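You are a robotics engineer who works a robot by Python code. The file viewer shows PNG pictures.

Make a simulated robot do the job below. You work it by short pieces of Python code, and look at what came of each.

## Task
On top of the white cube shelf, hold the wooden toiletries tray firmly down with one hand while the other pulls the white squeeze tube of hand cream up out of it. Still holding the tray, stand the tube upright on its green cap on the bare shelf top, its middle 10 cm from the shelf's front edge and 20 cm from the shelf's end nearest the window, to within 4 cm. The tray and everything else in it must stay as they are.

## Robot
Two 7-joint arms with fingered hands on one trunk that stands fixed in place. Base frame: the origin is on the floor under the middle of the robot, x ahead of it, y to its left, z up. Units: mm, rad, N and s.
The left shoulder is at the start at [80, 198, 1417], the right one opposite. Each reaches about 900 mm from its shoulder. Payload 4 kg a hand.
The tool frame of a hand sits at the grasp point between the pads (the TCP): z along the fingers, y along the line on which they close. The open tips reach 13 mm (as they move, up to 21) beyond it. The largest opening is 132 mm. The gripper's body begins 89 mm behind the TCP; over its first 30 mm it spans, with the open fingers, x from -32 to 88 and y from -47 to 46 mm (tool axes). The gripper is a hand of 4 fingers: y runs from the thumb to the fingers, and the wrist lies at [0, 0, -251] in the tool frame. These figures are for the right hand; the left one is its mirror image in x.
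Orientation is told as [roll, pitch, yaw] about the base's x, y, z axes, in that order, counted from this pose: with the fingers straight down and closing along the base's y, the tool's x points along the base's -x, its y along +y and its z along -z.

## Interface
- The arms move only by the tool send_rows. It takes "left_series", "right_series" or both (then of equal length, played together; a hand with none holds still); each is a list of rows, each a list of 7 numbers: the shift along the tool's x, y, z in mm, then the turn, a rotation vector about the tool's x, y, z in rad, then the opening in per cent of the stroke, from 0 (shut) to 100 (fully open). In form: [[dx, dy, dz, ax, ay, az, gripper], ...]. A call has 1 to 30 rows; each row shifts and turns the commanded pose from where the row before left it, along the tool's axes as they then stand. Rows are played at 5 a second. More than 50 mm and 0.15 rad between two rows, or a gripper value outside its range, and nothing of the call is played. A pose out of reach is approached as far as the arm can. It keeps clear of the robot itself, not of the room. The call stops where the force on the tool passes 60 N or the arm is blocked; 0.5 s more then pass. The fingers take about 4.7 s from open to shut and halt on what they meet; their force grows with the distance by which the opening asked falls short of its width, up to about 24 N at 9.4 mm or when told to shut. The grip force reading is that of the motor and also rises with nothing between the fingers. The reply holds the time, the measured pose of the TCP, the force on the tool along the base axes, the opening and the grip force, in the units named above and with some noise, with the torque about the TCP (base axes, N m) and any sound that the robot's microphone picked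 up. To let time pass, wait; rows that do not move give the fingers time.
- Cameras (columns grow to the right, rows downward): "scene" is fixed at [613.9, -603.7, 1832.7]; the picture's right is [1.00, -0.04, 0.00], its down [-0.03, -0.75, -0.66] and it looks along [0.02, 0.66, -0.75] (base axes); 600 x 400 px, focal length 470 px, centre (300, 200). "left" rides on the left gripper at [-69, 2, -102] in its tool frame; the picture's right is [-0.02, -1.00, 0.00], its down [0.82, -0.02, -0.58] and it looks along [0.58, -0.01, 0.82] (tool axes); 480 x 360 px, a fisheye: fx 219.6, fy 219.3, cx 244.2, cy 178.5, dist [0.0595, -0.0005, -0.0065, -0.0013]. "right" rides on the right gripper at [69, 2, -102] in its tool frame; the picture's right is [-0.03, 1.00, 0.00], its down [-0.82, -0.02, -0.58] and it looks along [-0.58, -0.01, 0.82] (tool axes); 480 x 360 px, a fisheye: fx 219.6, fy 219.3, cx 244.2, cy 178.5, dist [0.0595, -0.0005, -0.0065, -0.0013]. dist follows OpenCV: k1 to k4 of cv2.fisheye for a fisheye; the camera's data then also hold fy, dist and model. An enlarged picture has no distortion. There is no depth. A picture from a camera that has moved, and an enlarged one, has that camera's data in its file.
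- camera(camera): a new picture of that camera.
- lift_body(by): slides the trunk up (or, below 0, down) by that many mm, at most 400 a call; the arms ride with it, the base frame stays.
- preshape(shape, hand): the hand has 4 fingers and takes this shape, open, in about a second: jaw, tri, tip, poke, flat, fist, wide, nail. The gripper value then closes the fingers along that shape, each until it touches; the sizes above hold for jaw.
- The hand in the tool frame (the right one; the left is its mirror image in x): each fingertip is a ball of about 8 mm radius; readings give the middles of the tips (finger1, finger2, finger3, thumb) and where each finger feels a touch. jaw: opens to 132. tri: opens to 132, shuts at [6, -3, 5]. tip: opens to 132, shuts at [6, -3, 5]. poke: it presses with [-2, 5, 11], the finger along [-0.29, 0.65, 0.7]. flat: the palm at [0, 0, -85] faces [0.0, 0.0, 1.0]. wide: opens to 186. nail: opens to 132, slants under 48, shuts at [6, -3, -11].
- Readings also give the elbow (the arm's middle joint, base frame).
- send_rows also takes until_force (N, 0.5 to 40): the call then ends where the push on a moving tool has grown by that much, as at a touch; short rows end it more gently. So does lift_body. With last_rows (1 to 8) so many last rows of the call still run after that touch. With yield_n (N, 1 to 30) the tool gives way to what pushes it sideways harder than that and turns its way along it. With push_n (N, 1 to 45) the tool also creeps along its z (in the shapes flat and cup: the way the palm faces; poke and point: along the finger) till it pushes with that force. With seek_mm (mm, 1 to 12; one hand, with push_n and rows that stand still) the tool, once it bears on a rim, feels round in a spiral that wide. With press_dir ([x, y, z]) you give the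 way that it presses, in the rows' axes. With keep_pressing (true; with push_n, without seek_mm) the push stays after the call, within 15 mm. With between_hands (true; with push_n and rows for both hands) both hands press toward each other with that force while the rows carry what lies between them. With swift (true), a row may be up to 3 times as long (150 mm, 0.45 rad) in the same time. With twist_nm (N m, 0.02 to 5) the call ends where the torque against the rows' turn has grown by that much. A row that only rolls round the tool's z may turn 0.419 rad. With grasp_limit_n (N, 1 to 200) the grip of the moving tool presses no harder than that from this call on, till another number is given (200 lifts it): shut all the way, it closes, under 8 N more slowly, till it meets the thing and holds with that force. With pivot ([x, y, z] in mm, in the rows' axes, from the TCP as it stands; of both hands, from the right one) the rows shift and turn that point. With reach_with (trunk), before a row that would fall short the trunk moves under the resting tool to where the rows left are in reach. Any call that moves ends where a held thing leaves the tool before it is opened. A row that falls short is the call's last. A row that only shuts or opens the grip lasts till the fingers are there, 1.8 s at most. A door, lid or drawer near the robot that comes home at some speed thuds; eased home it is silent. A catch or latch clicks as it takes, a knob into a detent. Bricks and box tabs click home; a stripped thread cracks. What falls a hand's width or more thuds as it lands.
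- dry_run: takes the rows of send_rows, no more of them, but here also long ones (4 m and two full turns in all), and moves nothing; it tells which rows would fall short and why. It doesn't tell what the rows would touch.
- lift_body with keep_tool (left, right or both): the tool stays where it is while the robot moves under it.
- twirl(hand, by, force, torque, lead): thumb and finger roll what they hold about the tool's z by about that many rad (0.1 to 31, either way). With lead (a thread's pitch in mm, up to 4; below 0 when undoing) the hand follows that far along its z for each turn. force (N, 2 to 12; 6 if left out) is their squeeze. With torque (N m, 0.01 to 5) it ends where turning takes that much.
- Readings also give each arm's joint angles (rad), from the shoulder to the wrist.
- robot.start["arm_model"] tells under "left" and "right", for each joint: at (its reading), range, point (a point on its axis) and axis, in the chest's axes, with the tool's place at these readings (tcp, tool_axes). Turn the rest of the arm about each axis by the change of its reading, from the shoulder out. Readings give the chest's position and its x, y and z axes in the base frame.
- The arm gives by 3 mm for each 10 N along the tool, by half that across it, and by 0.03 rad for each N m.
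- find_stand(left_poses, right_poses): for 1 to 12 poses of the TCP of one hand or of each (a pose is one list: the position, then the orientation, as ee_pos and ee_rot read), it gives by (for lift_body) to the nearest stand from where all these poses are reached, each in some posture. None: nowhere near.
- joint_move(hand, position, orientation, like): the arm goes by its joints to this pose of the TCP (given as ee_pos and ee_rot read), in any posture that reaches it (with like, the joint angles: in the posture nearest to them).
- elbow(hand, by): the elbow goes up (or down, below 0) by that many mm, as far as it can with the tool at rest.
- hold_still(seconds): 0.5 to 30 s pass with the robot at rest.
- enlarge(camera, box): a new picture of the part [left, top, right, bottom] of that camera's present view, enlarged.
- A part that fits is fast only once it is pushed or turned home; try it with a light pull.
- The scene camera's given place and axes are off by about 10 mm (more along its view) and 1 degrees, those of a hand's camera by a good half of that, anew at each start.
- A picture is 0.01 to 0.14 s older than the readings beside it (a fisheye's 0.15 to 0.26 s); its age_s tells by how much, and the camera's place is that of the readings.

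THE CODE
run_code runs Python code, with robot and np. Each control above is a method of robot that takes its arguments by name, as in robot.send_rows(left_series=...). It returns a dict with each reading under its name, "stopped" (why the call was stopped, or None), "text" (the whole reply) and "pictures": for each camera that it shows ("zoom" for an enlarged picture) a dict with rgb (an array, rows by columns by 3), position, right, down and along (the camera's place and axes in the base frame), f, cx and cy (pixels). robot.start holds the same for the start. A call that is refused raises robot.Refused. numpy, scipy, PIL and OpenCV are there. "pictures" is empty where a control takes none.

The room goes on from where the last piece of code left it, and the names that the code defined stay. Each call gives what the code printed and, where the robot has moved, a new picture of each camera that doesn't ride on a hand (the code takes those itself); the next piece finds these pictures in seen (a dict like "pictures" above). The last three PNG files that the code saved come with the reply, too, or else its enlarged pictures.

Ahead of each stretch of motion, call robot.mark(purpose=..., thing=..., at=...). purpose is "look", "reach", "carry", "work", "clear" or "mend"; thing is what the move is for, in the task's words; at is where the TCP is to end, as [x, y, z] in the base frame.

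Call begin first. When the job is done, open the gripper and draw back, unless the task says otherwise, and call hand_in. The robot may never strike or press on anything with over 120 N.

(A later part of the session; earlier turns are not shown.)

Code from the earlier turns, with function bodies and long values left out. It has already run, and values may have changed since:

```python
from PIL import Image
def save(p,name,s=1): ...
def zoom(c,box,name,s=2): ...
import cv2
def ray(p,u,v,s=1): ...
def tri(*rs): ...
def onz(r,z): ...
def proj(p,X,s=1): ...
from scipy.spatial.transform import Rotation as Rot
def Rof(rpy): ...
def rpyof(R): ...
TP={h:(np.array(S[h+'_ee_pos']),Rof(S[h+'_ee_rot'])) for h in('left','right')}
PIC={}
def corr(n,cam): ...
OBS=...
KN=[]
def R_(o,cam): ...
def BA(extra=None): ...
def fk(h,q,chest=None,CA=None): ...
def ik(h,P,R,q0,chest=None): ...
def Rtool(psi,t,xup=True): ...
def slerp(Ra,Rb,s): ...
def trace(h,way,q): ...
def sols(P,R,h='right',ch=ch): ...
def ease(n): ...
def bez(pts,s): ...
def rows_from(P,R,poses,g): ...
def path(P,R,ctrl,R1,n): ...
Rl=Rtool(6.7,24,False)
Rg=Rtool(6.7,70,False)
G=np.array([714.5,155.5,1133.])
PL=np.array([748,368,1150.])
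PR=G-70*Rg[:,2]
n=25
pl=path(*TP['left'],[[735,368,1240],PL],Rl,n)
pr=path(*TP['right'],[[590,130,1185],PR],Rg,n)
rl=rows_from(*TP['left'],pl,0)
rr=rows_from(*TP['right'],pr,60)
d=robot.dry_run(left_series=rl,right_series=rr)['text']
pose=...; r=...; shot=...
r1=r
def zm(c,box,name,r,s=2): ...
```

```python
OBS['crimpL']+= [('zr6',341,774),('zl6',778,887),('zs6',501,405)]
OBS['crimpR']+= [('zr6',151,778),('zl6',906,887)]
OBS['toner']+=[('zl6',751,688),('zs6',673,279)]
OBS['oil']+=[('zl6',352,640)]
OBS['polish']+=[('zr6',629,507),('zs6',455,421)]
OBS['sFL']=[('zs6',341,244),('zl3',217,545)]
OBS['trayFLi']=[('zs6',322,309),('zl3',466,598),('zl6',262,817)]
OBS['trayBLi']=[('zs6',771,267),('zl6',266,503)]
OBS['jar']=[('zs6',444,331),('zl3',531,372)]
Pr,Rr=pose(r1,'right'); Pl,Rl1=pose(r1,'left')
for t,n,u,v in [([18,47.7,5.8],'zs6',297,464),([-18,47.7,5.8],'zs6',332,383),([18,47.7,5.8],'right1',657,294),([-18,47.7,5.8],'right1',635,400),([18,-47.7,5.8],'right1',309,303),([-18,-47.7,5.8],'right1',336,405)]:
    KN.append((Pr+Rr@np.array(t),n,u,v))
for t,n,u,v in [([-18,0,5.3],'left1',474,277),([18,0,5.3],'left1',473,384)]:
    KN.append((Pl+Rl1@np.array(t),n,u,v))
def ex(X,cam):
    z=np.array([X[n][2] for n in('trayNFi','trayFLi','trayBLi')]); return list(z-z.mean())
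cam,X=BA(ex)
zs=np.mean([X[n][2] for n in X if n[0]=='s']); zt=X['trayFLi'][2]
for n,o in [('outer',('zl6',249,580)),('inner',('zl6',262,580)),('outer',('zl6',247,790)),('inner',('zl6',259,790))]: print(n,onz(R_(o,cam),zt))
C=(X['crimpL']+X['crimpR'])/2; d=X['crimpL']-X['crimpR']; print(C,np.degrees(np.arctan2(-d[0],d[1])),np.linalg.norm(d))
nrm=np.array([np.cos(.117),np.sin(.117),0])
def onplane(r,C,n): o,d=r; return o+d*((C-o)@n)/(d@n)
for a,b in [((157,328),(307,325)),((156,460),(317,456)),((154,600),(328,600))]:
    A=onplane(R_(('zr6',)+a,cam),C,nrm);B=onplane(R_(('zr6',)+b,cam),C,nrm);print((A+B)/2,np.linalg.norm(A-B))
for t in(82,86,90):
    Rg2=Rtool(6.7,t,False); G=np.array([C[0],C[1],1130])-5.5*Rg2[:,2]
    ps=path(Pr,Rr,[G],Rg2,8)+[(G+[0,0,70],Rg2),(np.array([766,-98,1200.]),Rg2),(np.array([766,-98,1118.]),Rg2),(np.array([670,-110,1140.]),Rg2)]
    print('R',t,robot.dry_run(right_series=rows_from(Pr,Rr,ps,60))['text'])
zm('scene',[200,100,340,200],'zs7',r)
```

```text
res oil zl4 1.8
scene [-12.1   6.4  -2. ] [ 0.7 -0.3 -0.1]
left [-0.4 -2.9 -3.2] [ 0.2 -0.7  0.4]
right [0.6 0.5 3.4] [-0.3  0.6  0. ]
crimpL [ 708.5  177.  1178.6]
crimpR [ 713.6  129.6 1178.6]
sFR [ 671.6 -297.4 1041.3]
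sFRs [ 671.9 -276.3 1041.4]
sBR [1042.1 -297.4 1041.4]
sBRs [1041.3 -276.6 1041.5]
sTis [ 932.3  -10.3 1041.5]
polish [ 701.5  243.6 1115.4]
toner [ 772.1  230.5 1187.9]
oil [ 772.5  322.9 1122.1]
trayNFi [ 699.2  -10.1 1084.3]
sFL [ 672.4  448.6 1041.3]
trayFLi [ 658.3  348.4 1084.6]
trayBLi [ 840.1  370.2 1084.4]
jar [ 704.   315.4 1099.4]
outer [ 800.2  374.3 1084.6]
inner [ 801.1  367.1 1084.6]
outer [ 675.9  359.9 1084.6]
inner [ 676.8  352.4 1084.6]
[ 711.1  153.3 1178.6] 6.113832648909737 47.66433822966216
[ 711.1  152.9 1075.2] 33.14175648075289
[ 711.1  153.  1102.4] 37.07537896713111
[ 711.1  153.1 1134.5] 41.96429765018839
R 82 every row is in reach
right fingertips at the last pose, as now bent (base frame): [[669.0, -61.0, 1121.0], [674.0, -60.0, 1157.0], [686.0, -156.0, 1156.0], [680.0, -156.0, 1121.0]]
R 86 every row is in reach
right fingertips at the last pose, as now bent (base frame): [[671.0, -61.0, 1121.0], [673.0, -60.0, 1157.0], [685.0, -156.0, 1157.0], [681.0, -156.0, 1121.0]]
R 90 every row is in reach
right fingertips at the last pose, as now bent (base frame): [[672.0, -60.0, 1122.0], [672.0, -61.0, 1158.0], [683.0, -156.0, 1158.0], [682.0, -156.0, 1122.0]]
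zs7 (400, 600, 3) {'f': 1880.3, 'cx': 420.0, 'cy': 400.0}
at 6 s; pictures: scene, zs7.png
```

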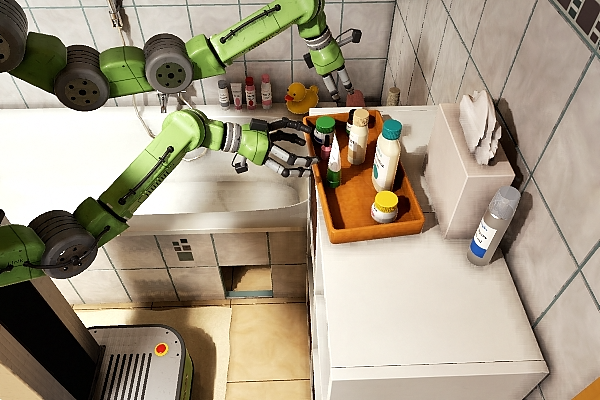

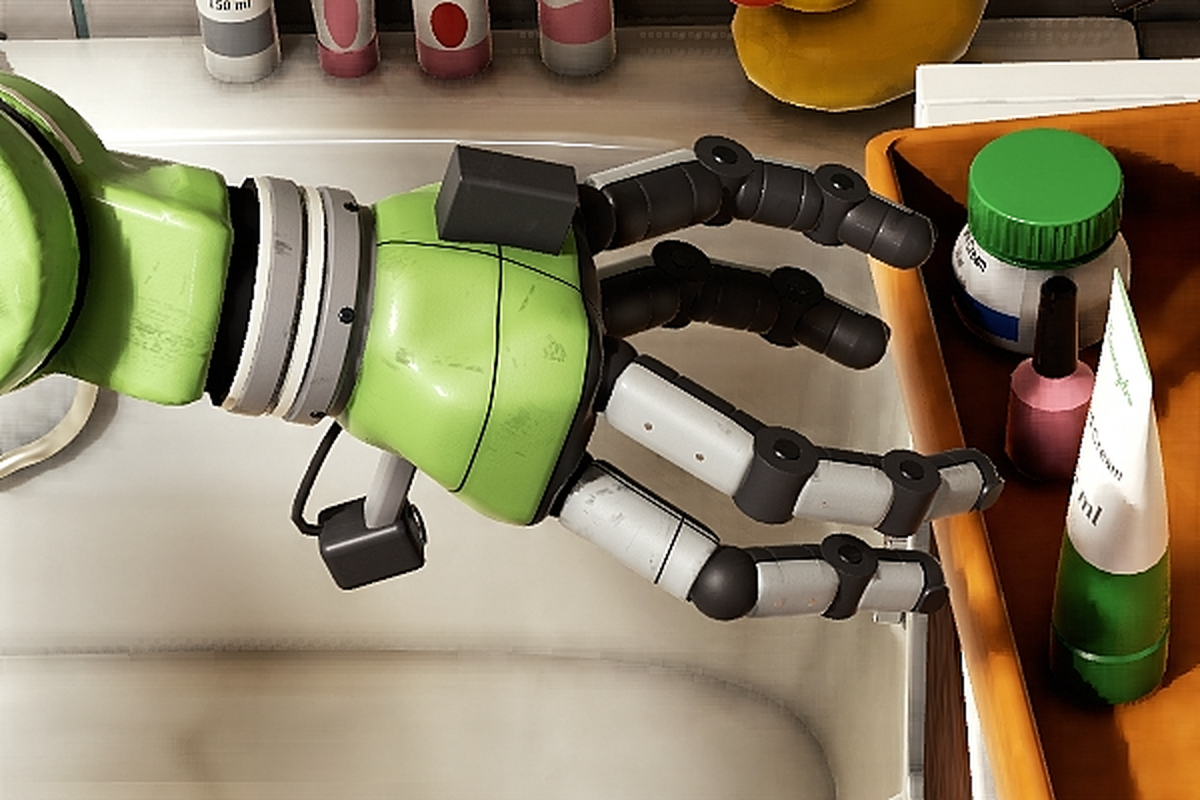

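```python
def tool_pt(o,xx): return Rl1.T@(onplane(R_(o,cam),Pl+Rl1@np.array([xx,0,0.]),Rl1[:,0])-Pl)
dj=[tool_pt(('left1',380,279),-28),tool_pt(('left1',547,289),-28)]; mj=tool_pt(('left1',266,346),-29); print(dj,mj)
print('jar r',np.linalg.norm(onz(R_(('zs6',383,335),cam),1099.4)-onz(R_(('zs6',505,330),cam),1099.4))/2,'oil r',np.linalg.norm(onz(R_(('zl6',327,638),cam),1122)-onz(R_(('zl6',378,641),cam),1122))/2)
cyl={'jar':(704,315.4,24.5,1099.4),'jarbody':(704,315.4,28,1082),'oil':(772.5,322.9,10.5,1122.1),'oilbody':(772.5,322.9,15,1103)}
def dcyl(p,c): return np.hypot(max(0,np.hypot(p[0]-c[0],p[1]-c[1])-c[2]),max(0,p[2]-c[3]))
yd=(abs(dj[0][1])+abs(dj[1][1]))/2; zd=(dj[0][2]+dj[1][2])/2
u=np.array([np.cos(.117),np.sin(.117),0]); v=np.array([-u[1],u[0],0])
def presspose(x,off,roll,t=24):
    R=Rot.from_rotvec(-np.radians(roll)*u).as_matrix()@Rtool(6.7,t,False)
    ball=np.array([x,356.1+(x-676.4)*.1175,1084.5+8])+off*v
    return ball-R@np.array([18,-6.7,5.4]),R
for x,off,roll in[(735,-6.7,0),(735,-1,0),(735,-1,10),(732,-1,10),(738,-1,10),(735,-1,15)]:
    P,R=presspose(x,off,roll); out={}
    for k,c in cyl.items():
        m=99
        for xx in(18,-18):
            ch_=[np.array([xx,-6.7,5.4]),np.array([xx,-yd,zd]),np.array([xx,-abs(mj[1]),mj[2]])]
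            for a,b,ra,rb in[(ch_[0],ch_[1],8,11),(ch_[1],ch_[2],11,13)]:
                for s in np.linspace(0,1,8): m=min(m,dcyl(P+R@(a+(b-a)*s),c)-ra-(rb-ra)*s)
        out[k]=round(m,1)
    print(x,off,roll,P,P-251*R[:,2],out)
P,R=presspose(735,-1,10)
print(robot.dry_run(left_series=rows_from(Pl,Rl1,path(Pl,Rl1,[P-[0,0,8]],R,6),0))['text'])
```

```text
[array([-28. ,  21.2, -16.8]), array([-28. , -15.4, -21. ])] [-29.   35.8 -45.8]
jar r 23.55224654999277 oil r 11.935706081818
735 -6.7 0 [ 749.2  364.6 1104.8] [ 647.8  352.7 1334.1] {'jar': np.float64(8.2), 'jarbody': np.float64(16.9), 'oil': np.float64(7.5), 'oilbody': np.float64(13.1)}
735 -1 0 [ 748.5  370.3 1104.8] [ 647.1  358.4 1334.1] {'jar': np.float64(11.3), 'jarbody': np.float64(20.1), 'oil': np.float64(12.0), 'oilbody': np.float64(17.8)}
735 -1 10 [ 748.2  372.3 1103.4] [ 642.2  400.  1329.2] {'jar': np.float64(14.6), 'jarbody': np.float64(21.2), 'oil': np.float64(18.9), 'oilbody': np.float64(21.7)}
732 -1 10 [ 745.2  372.  1103.4] [ 639.2  399.6 1329.2] {'jar': np.float64(13.1), 'jarbody': np.float64(19.7), 'oil': np.float64(19.8), 'oilbody': np.float64(22.0)}
738 -1 10 [ 751.2  372.7 1103.4] [ 645.2  400.3 1329.2] {'jar': np.float64(16.2), 'jarbody': np.float64(22.8), 'oil': np.float64(18.2), 'oilbody': np.float64(21.6)}
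735 -1 15 [ 748.1  373.2 1102.6] [ 639.8  420.3 1324.1] {'jar': np.float64(16.0), 'jarbody': np.float64(21.6), 'oil': np.float64(22.3), 'oilbody': np.float64(23.4)}
every row is in reach
left fingertips at the last pose, as now bent (base frame): [[764.0, 381.0, 1096.0], [731.0, 375.0, 1082.0], [733.0, 363.0, 1084.0], [765.0, 368.0, 1099.0]]
at 6 s; pictures: scene
```

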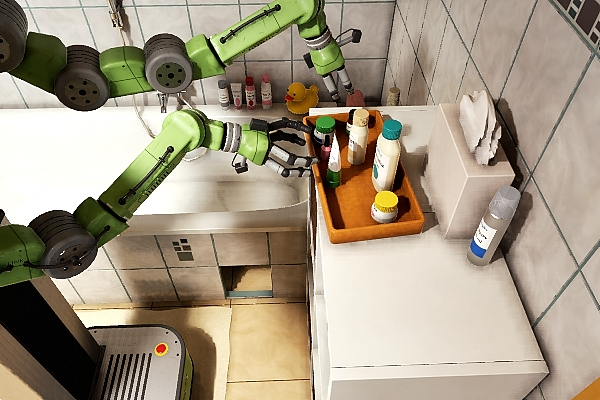

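```python
P,R=presspose(735,-5,0); print(P)
zsq=[1147,1142,1137,1132,1127,1122,1117,1113,1110,1108,1106,1104,1102,1100,1098,1096]
ps=[(np.r_[Pl[:2]+(P[:2]-Pl[:2])*min(1,(i+1)/6),z],Rl1) for i,z in enumerate(zsq)]
robot.mark(purpose='reach',thing='wooden toiletries tray',at=P.tolist())
r=robot.send_rows(left_series=rows_from(Pl,Rl1,ps,0),until_force=3); print(r['text'])
zm('scene',[290,70,410,195],'zs8',r); shot('left','left2',r); zm('right',[340,50,480,170],'zr8',r)
```

```text
[ 749.   366.3 1104.8]
t: 9.5
left_ee_pos: [747.7, 366.6, 1106.3]
left_ee_rot: [-0.003, -0.417, 0.117]
left_wrist_force: [0.3, 1.7, 1.0]
left_moment: [0.01, -0.02, -0.03]
left_width: 0.6
left_finger_force: 3.2
left_shape: jaw
left_fingertips: [[-18.1, 6.3, 5.3], [18.0, 6.9, 3.4], [18.6, -5.9, 3.8], [-18.1, -7.2, 5.8]]
left_joint angles: [0.272, 0.731, 0.539, 0.627, 0.623, -1.791, 1.979]
left_elbow: [354.0, 273.1, 1275.5]
right_ee_pos: [646.9, 146.5, 1158.4]
right_ee_rot: [0.001, -1.222, 0.115]
right_wrist_force: [-0.3, -0.8, 0.4]
right_moment: [0.0, 0.01, 0.0]
right_width: 80.2
right_finger_force: 0.1
right_shape: jaw
right_fingertips: [[17.6, 47.9, 6.2], [-17.6, 47.4, 5.6], [-17.7, -47.2, 6.2], [18.1, -48.1, 5.4]]
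right_joint angles: [-0.764, 0.07, 0.761, 1.14, 2.073, 1.145, 1.998]
right_elbow: [194.9, -88.2, 1158.6]
left joints allow a turn about the tool's z of: [5.061, -1.047]
trunk travel left (down, up): [-824.0, 16.0]
chest position: [3.5, 2.1, 1415.4]
chest axes: [[1.0, 0.0, -0.0028], [0.0, 1.0, -0.0013], [0.0028, 0.0013, 1.0]]
stopped in row 13 (left hand): the force on the tool changed by as much as was asked; the commanded pose now lies on the row's line, as far along as the tool got
zs8 (400, 600, 3) {'f': 1504.3, 'cx': 140.0, 'cy': 416.0}
zr8 (480, 480, 3) {'f': 228.2, 'cx': -9.6, 'cy': 489.2}
at 9 s; pictures: scene, zs8.png, left2.png, zr8.png
```

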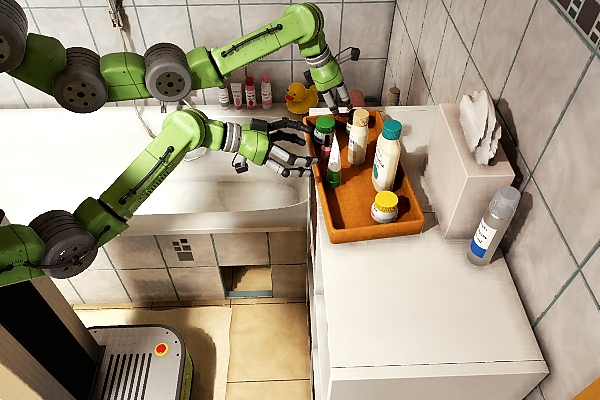

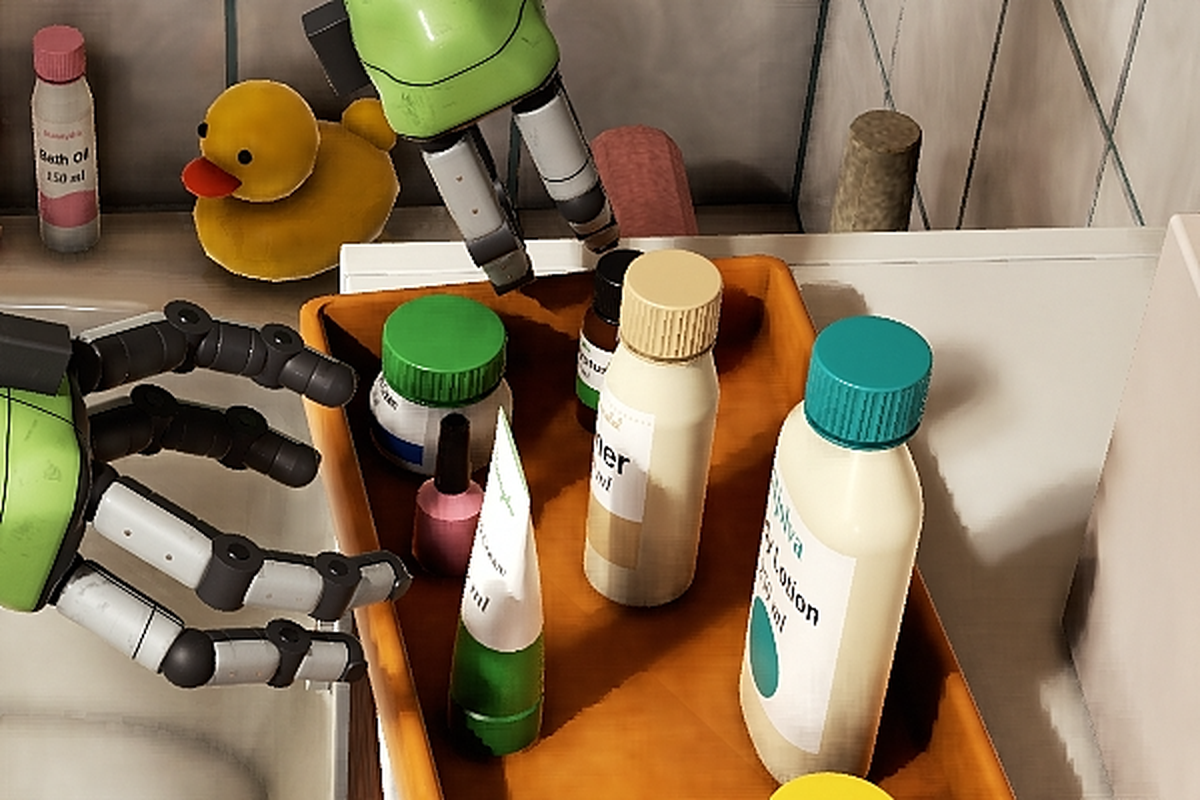

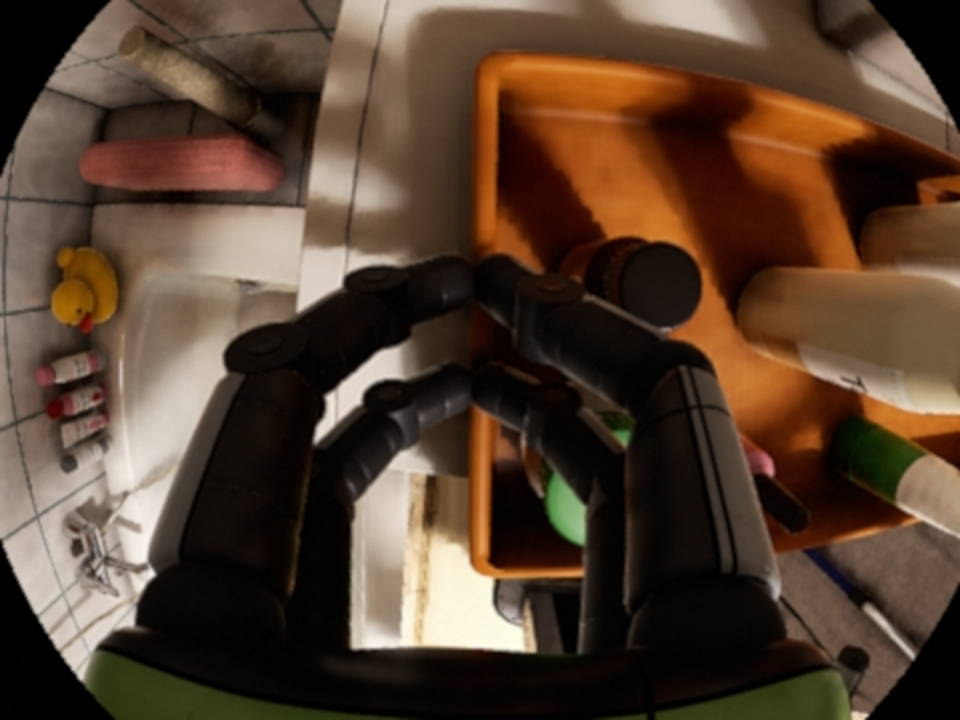

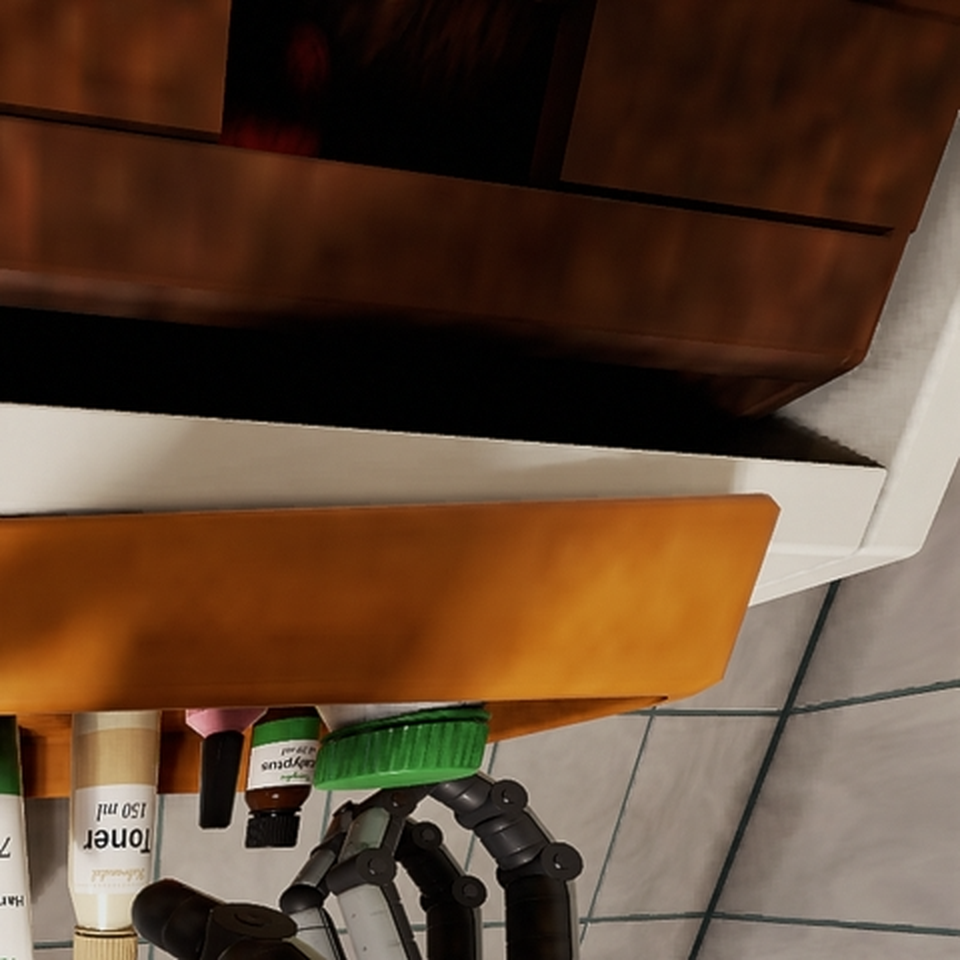

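```python
Pl2,Rl2=pose(r,'left'); pd=(Rl2.T@np.array([0,0,-1.])).tolist()
robot.mark(purpose='work',thing='wooden toiletries tray',at=(Pl2-[0,0,5]).tolist())
r=robot.send_rows(left_series=[[0,0,0,0,0,0,0]]*6,push_n=8,press_dir=pd,keep_pressing=True); print(r['text'])
zm('scene',[290,70,410,195],'zs9',r); shot('left','left3',r); zm('right',[360,90,460,190],'zr9',r)
```

```text
t: 10.9
left_ee_pos: [748.9, 365.9, 1104.6]
left_ee_rot: [-0.004, -0.422, 0.117]
left_wrist_force: [0.6, -0.4, 7.5]
left_mean force: [-0.05, -0.62, 5.77]
left_still pressing with: 8
left_moment: [-0.07, 0.08, 0.02]
left_width: 0.9
left_finger_force: 2.6
left_shape: jaw
left_fingertips: [[-18.1, 6.3, 5.3], [18.0, 6.9, 3.4], [18.0, -4.7, 2.6], [-18.1, -7.2, 5.8]]
left_touch: [-, -, [21.6, -1.8, 10.1], -]
left_joint angles: [0.272, 0.733, 0.534, 0.625, 0.62, -1.778, 1.976]
left_elbow: [354.0, 273.1, 1275.5]
right_ee_pos: [646.3, 146.0, 1158.7]
right_ee_rot: [-0.002, -1.223, 0.114]
right_wrist_force: [0.5, 0.0, -0.2]
right_mean force: [0.03, -0.15, 0.02]
right_moment: [0.02, 0.03, 0.01]
right_width: 80.2
right_finger_force: 0.0
right_shape: jaw
right_fingertips: [[17.6, 47.9, 6.2], [-17.6, 47.4, 5.6], [-17.7, -47.2, 6.2], [18.1, -48.1, 5.4]]
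right_joint angles: [-0.764, 0.072, 0.759, 1.138, 2.073, 1.143, 1.998]
right_elbow: [196.5, -88.4, 1161.6]
left joints allow a turn about the tool's z of: [4.887, -1.047]
trunk travel left (down, up): [-824.0, 16.0]
chest position: [2.6, 0.9, 1414.3]
chest axes: [[1.0, -0.0001, -0.002], [0.0, 1.0, -0.0007], [0.002, 0.0007, 1.0]]
zs9 (400, 600, 3) {'f': 1504.3, 'cx': 140.0, 'cy': 416.0}
zr9 (480, 480, 3) {'f': 532.6, 'cx': -304.7, 'cy': 381.5}
at 11 s; pictures: scene, zs9.png, left3.png, zr9.png
```

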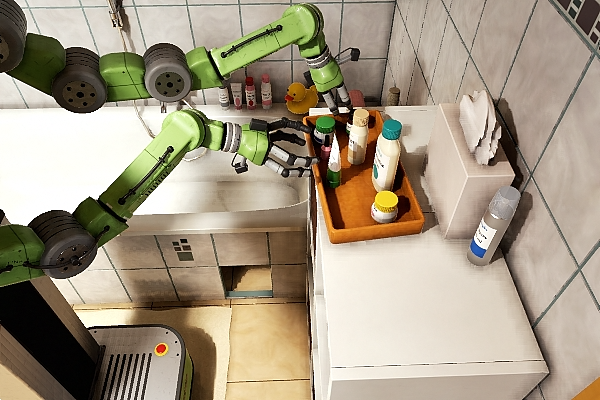

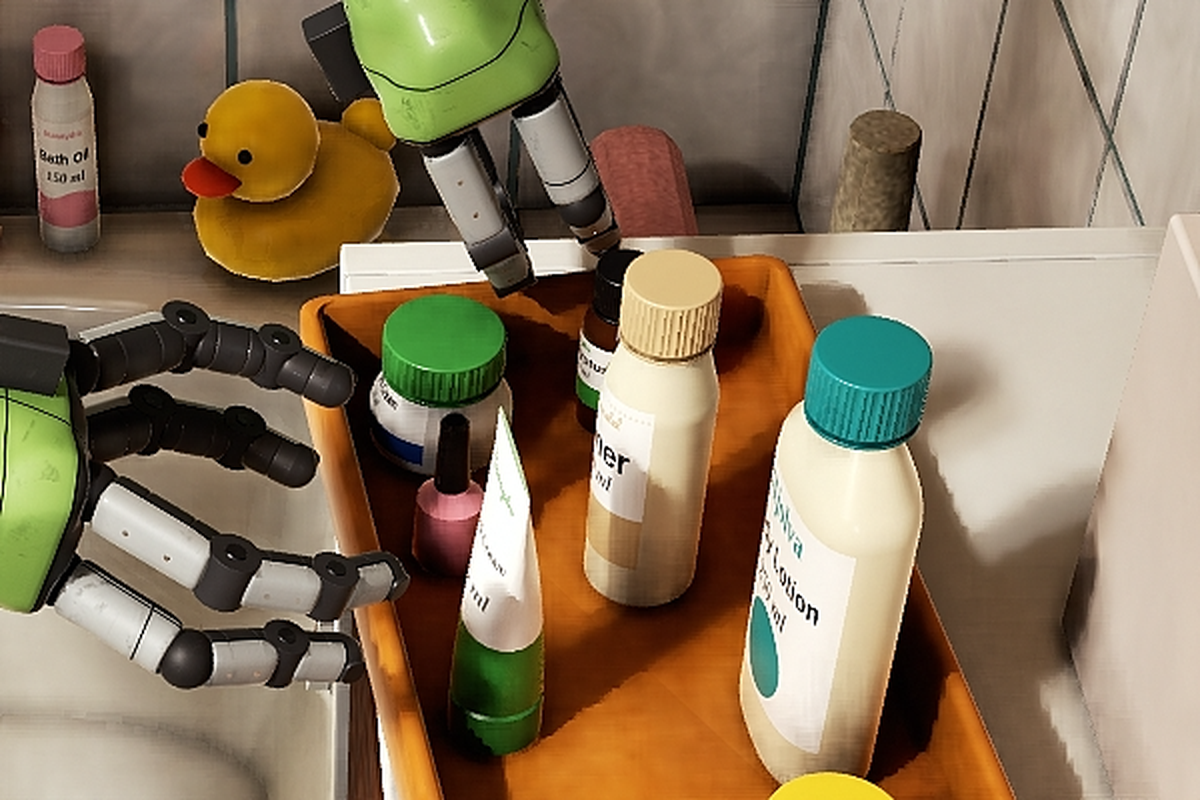

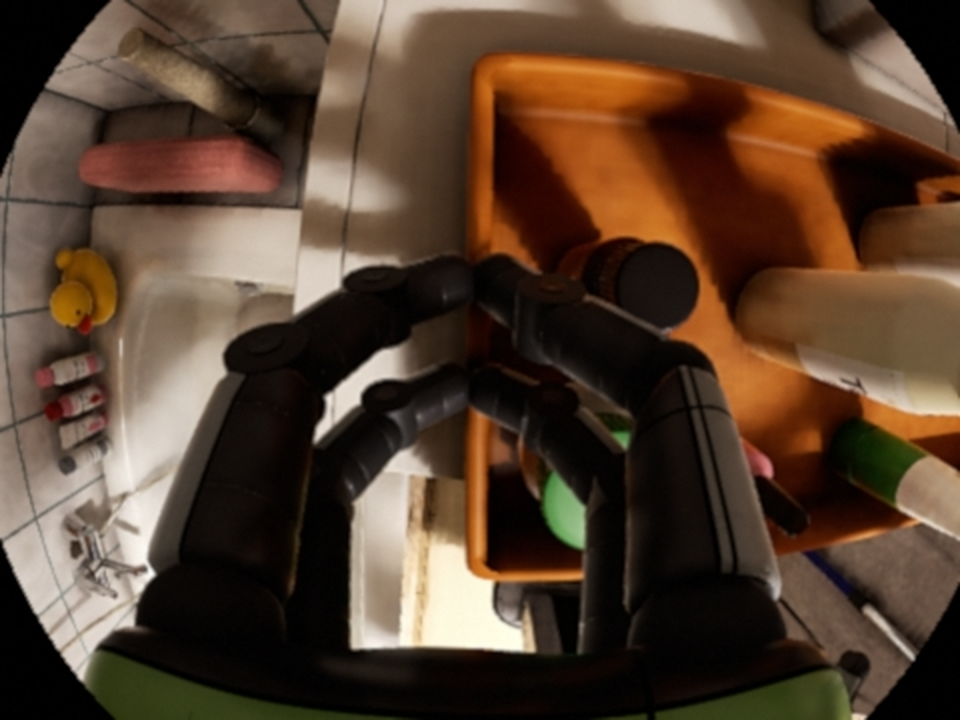

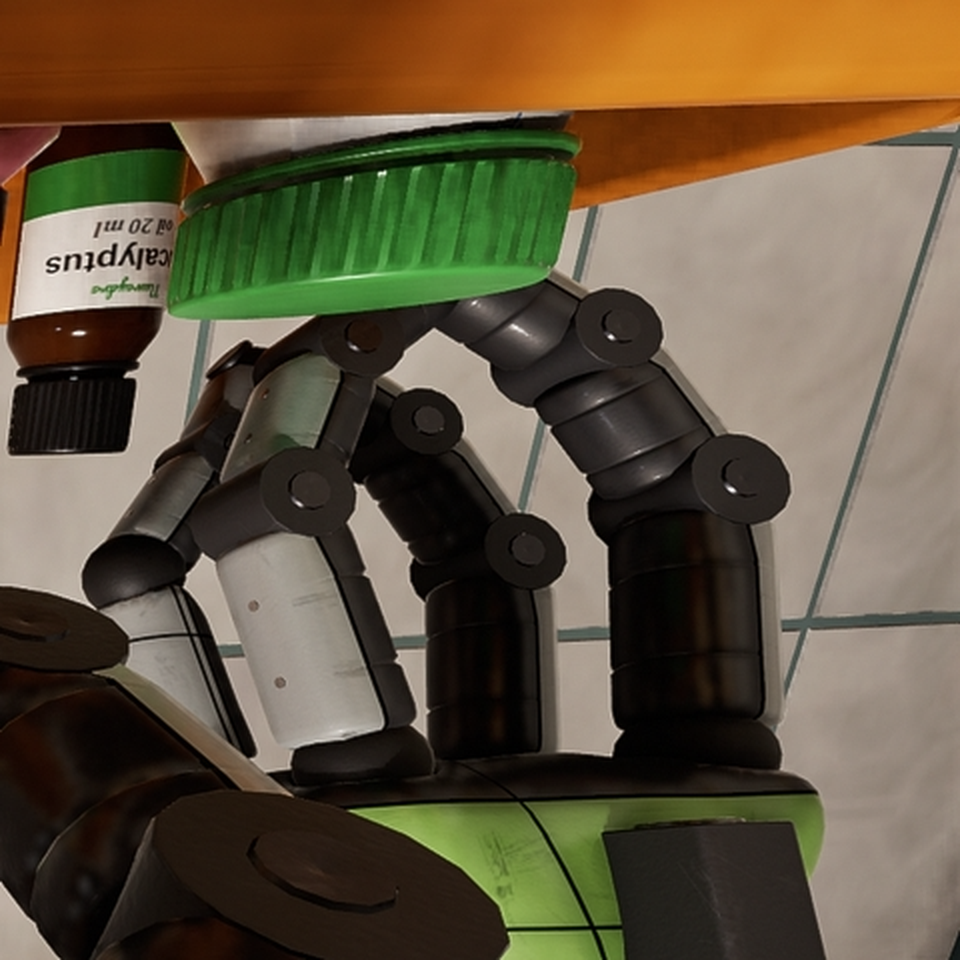

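```python
print('cap bottom',onplane(R_(('zs7',1112,706),cam),C-[0,15.5,0],np.array([0,1.,0])))
r=robot.send_rows(left_series=[[0,0,0,0,0,0,0]]*3,push_n=14,press_dir=pd,keep_pressing=True)
def brief(r):
    for l in r['text'].split('\n'):
        if not any(k in l for k in('elbow','chest','joints allow','trunk')): print(l)
brief(r)
if r['stopped'] is None and r['left_wrist_force'][2]>8:
    Pr,Rr=pose(r,'right'); Rg=Rtool(6.2,87,False); G=np.array([C[0],C[1],1135])-5.6*Rg[:,2]
    n=11; ps=path(Pr,Rr,[G-30*Rg[:,2],G],Rg,n)
    robot.mark(purpose='reach',thing='white squeeze tube of hand cream',at=G.tolist())
    r=robot.send_rows(right_series=rows_from(Pr,Rr,ps,np.linspace(60,45,n))); print(G); brief(r)
    zm('scene',[290,120,380,200],'zs10',r); shot('right','right4',r); zm('left',[390,190,480,300],'zl10',r)
```

```text
cap bottom [ 711.7  137.8 1048.7]
t: 11.9
left_ee_pos: [748.7, 365.4, 1103.8]
left_ee_rot: [-0.005, -0.424, 0.117]
left_wrist_force: [2.8, -1.7, 12.2]
left_mean force: [0.81, -1.6, 10.62]
left_still pressing with: 14
left_moment: [-0.09, 0.17, 0.03]
left_width: 1.0
left_finger_force: 3.3
left_shape: jaw
left_fingertips: [[-18.1, 6.3, 5.3], [17.3, 7.6, 5.4], [18.2, -5.5, 1.6], [-18.1, -7.2, 5.8]]
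left_touch: [-, -, [22.0, -1.3, 9.2], -]
left_joint angles: [0.272, 0.738, 0.527, 0.623, 0.616, -1.768, 1.97]
right_ee_pos: [645.3, 146.8, 1158.7]
right_ee_rot: [0.0, -1.223, 0.112]
right_wrist_force: [0.5, -0.5, -0.4]
right_mean force: [0.16, 0.09, 0.14]
right_moment: [0.05, 0.03, -0.05]
right_width: 80.2
right_finger_force: 0.1
right_shape: jaw
right_fingertips: [[17.6, 47.9, 6.2], [-17.6, 47.4, 5.6], [-17.7, -47.2, 6.2], [18.1, -48.1, 5.4]]
right_joint angles: [-0.764, 0.072, 0.757, 1.136, 2.073, 1.143, 2.0]
[ 705.5  152.7 1135.3]
t: 15.2
left_ee_pos: [747.7, 364.9, 1104.5]
left_ee_rot: [-0.005, -0.424, 0.117]
left_wrist_force: [0.0, -3.5, 13.5]
left_still pressing with: 14
left_moment: [-0.09, 0.21, 0.03]
left_width: 2.0
left_finger_force: 3.6
left_shape: jaw
left_fingertips: [[-18.1, 6.3, 5.3], [17.7, 8.1, 4.1], [18.3, -3.3, 1.0], [-18.1, -7.2, 5.8]]
left_touch: [-, -, [21.8, -0.7, 10.2], -]
left_joint angles: [0.271, 0.74, 0.524, 0.62, 0.614, -1.766, 1.969]
right_ee_pos: [706.9, 153.5, 1136.1]
right_ee_rot: [0.069, -1.516, 0.039]
right_wrist_force: [0.3, -0.5, 0.9]
right_moment: [0.03, -0.02, 0.01]
right_width: 58.8
right_finger_force: 0.1
right_shape: jaw
right_fingertips: [[17.6, 36.4, 4.9], [-18.3, 36.6, 4.7], [-18.1, -36.7, 5.3], [17.8, -38.5, 5.1]]
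right_joint angles: [-0.71, 0.318, 0.374, 1.002, 1.649, 0.726, 2.67]
zs10 (400, 600, 3) {'f': 2350.4, 'cx': 125.0, 'cy': 400.0}
zl10 (480, 480, 3) {'f': 230.3, 'cx': -14.0, 'cy': -14.0}
at 15 s; pictures: scene, zs10.png, right4.png, zl10.png
```

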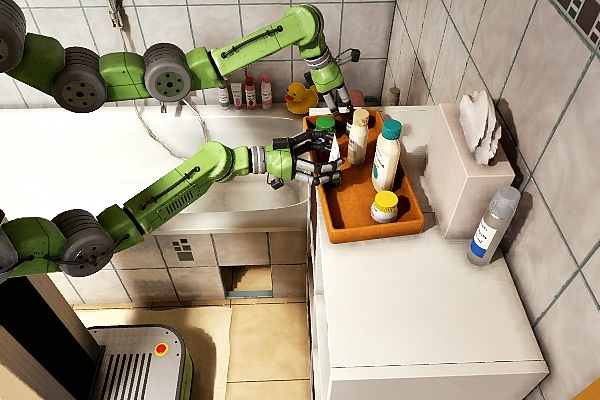

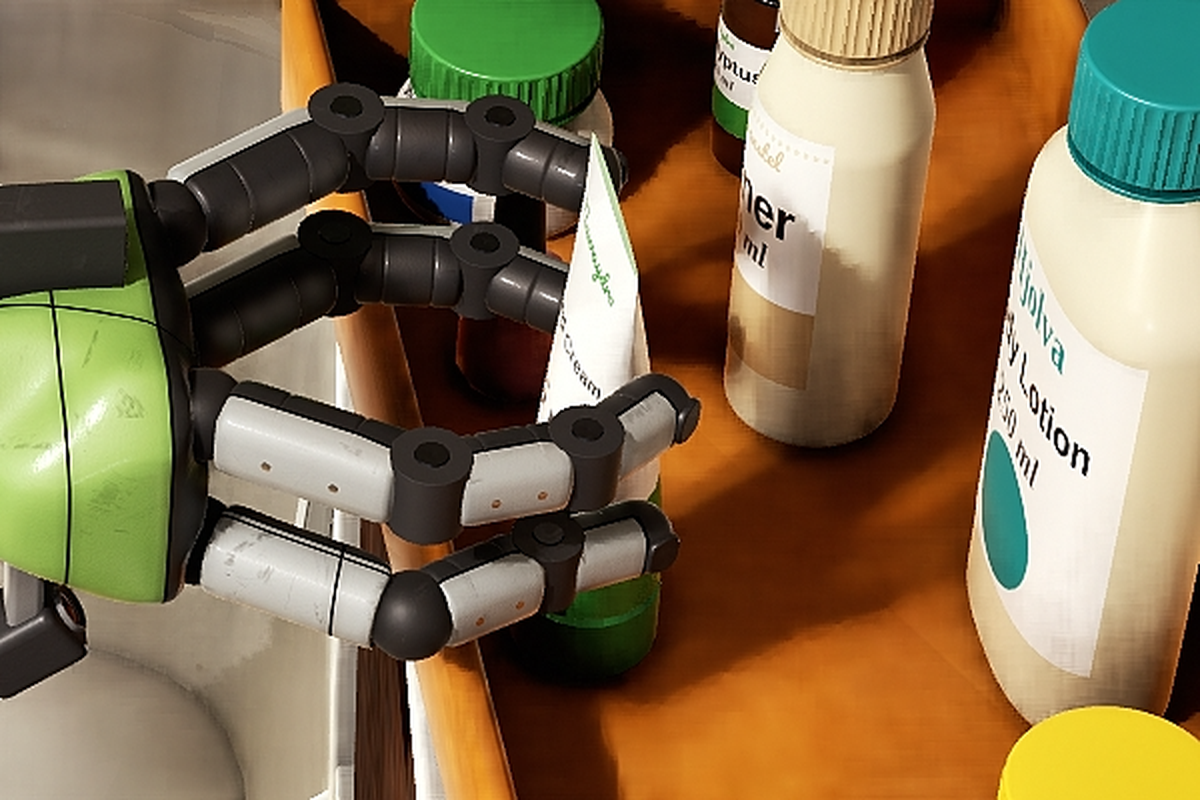

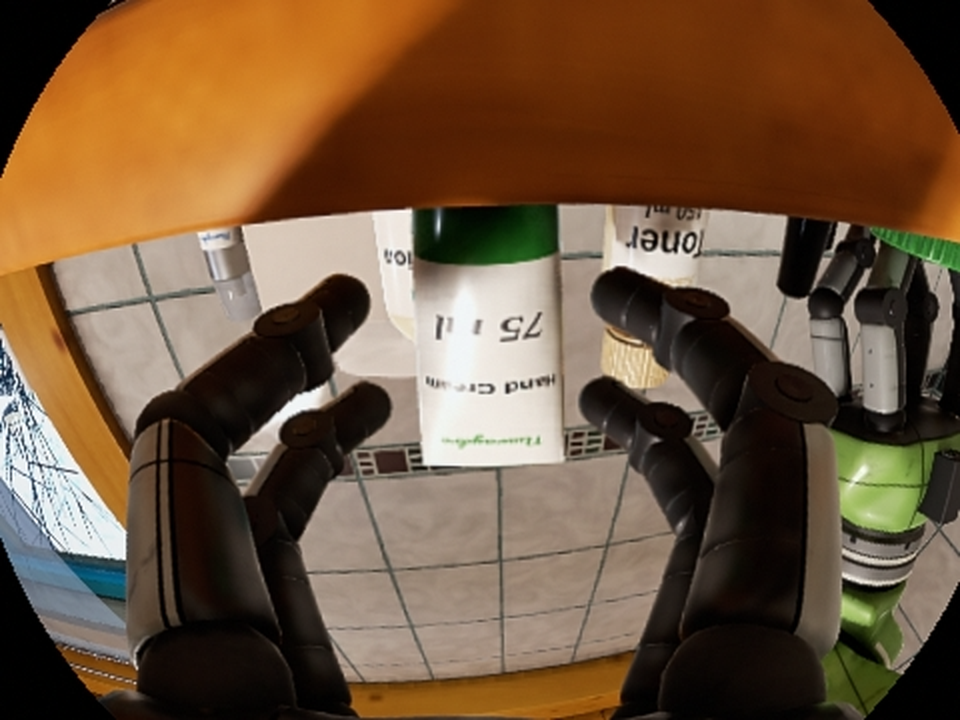

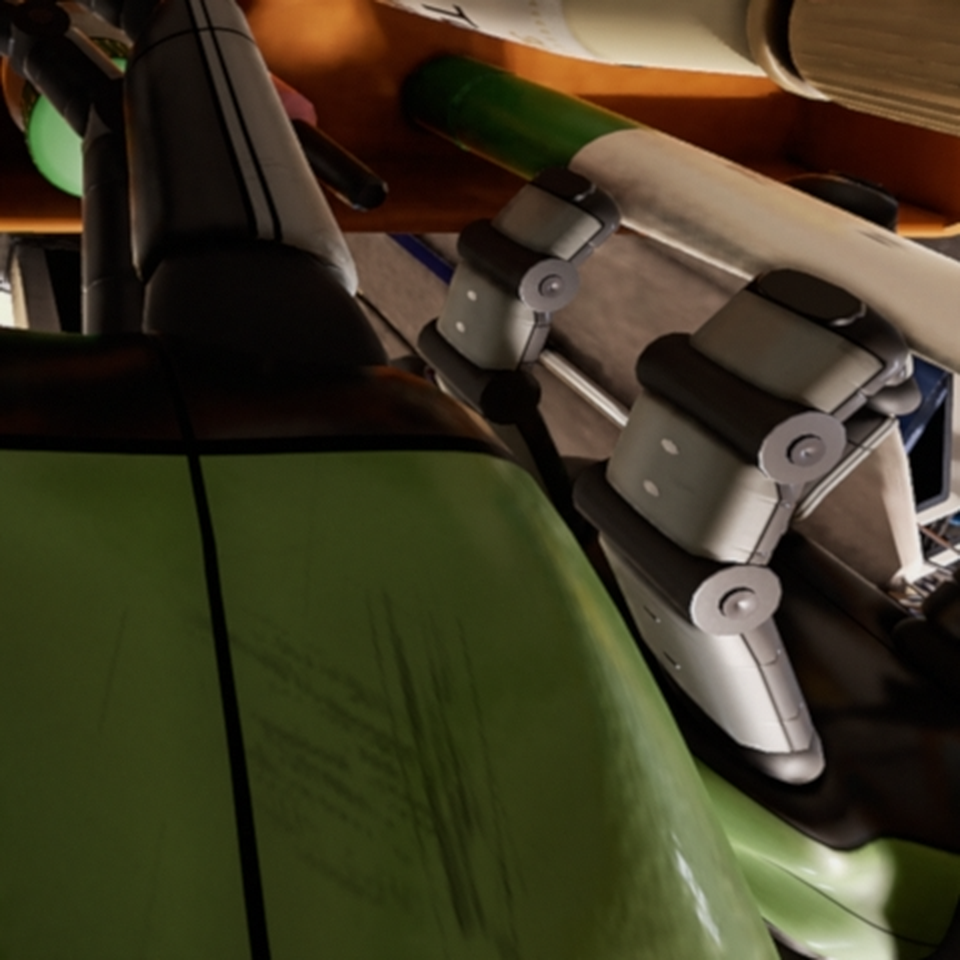

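```python
Pr,Rr=pose(r,'right')
def intool(p): return Rr.T@(p-Pr)
cl=tri(R_(('right4',564,462),cam),R_(('zs10',593,131),cam)); cr=tri(R_(('right4',424,466),cam),R_(('zs10',637,272),cam))
print(cl,cr,intool(cl[0]),intool(cr[0]))
q=corr('zs10',cam)
for t in r['right_fingertips']:
    p=Pr+Rr@np.array(t); print(t,p,'off plane',round((p-C)@nrm,1),proj(q,p,2),proj(corr('zl10',cam),p,2),proj(corr('right4',cam),p,2))
print(proj(q,X['crimpL'],2),proj(q,X['crimpR'],2))
im=np.array(Image.open('zs10.png'))
for t in r['right_fingertips']:
    p=Pr+Rr@np.array(t); cv2.circle(im,tuple(int(a) for a in proj(q,p,2)),37,(255,0,0),1)
Image.fromarray(im[80:620,420:780]).resize((720,1080),Image.LANCZOS).save('ov.png')
```

```text
(array([ 708.1,  177.9, 1178.4]), array([0.2, 0.2])) (array([ 713.5,  130.5, 1179.6]), array([0.5, 0.5])) [-42.3  24.3   1.6] [-43.7 -23.4   1.7]
[17.6, 36.4, 4.9] [ 706.9  190.2 1118.4] off plane 0.2 [566.1 301.1] [580.7 205.3] [622.1 299.4]
[-18.3, 36.6, 4.7] [ 708.6  190.4 1154.3] off plane 1.9 [582.8 178.2] [826.8 323. ] [606.6 401.2]
[-18.1, -36.7, 5.3] [ 717.1  117.6 1153.7] off plane 1.8 [653. 407.] [1180.2  320.3] [375.6 404.8]
[17.8, -38.5, 5.1] [ 715.1  115.7 1117.9] off plane -0.3 [633.3 535.2] [843.6 206.6] [347.2 305.5]
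[594.3 132.3] [638.8 280.1]
at 15 s; pictures: ov.png
```

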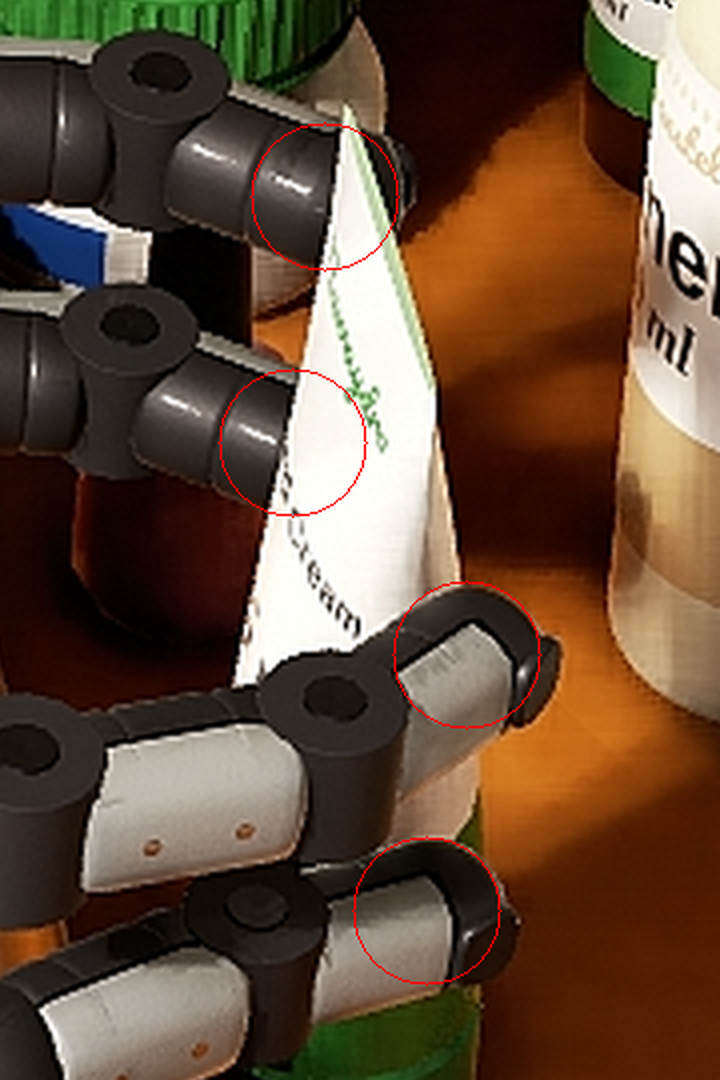

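```python
r=robot.send_rows(right_series=[[0,1.5,-1.2,0,0,0,42],[0,0,0,0,0,0,36],[0,0,0,0,0,0,0],[0,0,0,0,0,0,0],[0,0,0,0,0,0,0]],grasp_limit_n=10); brief(r)
zm('scene',[290,120,380,200],'zs11',r); shot('right','right5',r); shot('left','left5',r)
```

```text
t: 17.1
left_ee_pos: [747.7, 364.9, 1104.5]
left_ee_rot: [-0.005, -0.424, 0.117]
left_wrist_force: [0.0, -2.1, 13.0]
left_mean force: [0.56, -2.67, 12.9]
left_still pressing with: 14
left_moment: [-0.09, 0.24, 0.02]
left_width: 2.0
left_finger_force: 3.4
left_shape: jaw
left_fingertips: [[-18.1, 6.3, 5.3], [17.7, 8.1, 4.1], [18.3, -3.3, 1.0], [-18.1, -7.2, 5.8]]
left_touch: [-, -, [23.5, -0.1, 9.2], -]
left_joint angles: [0.271, 0.74, 0.524, 0.62, 0.614, -1.766, 1.97]
right_ee_pos: [706.0, 153.3, 1135.7]
right_ee_rot: [0.056, -1.514, 0.053]
right_wrist_force: [-0.2, -0.2, -0.2]
right_mean force: [-0.11, 0.01, 0.07]
right_moment: [0.03, 0.04, -0.02]
right_width: 35.8
right_finger_force: 9.9
right_shape: jaw
right_fingertips: [[18.3, 23.8, 5.0], [-18.1, 26.5, 5.2], [-17.6, -27.6, 4.8], [18.0, -24.4, 4.7]]
right_touch: [[16.6, 18.0, 5.3], [-18.5, 20.5, 4.4], [-19.1, -21.0, 5.2], [17.7, -19.5, 4.1]]
right_joint angles: [-0.712, 0.321, 0.374, 1.0, 1.648, 0.728, 2.669]
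zs11 (400, 600, 3) {'f': 2350.4, 'cx': 125.0, 'cy': 400.0}
at 17 s; pictures: scene, zs11.png, right5.png, left5.png
```

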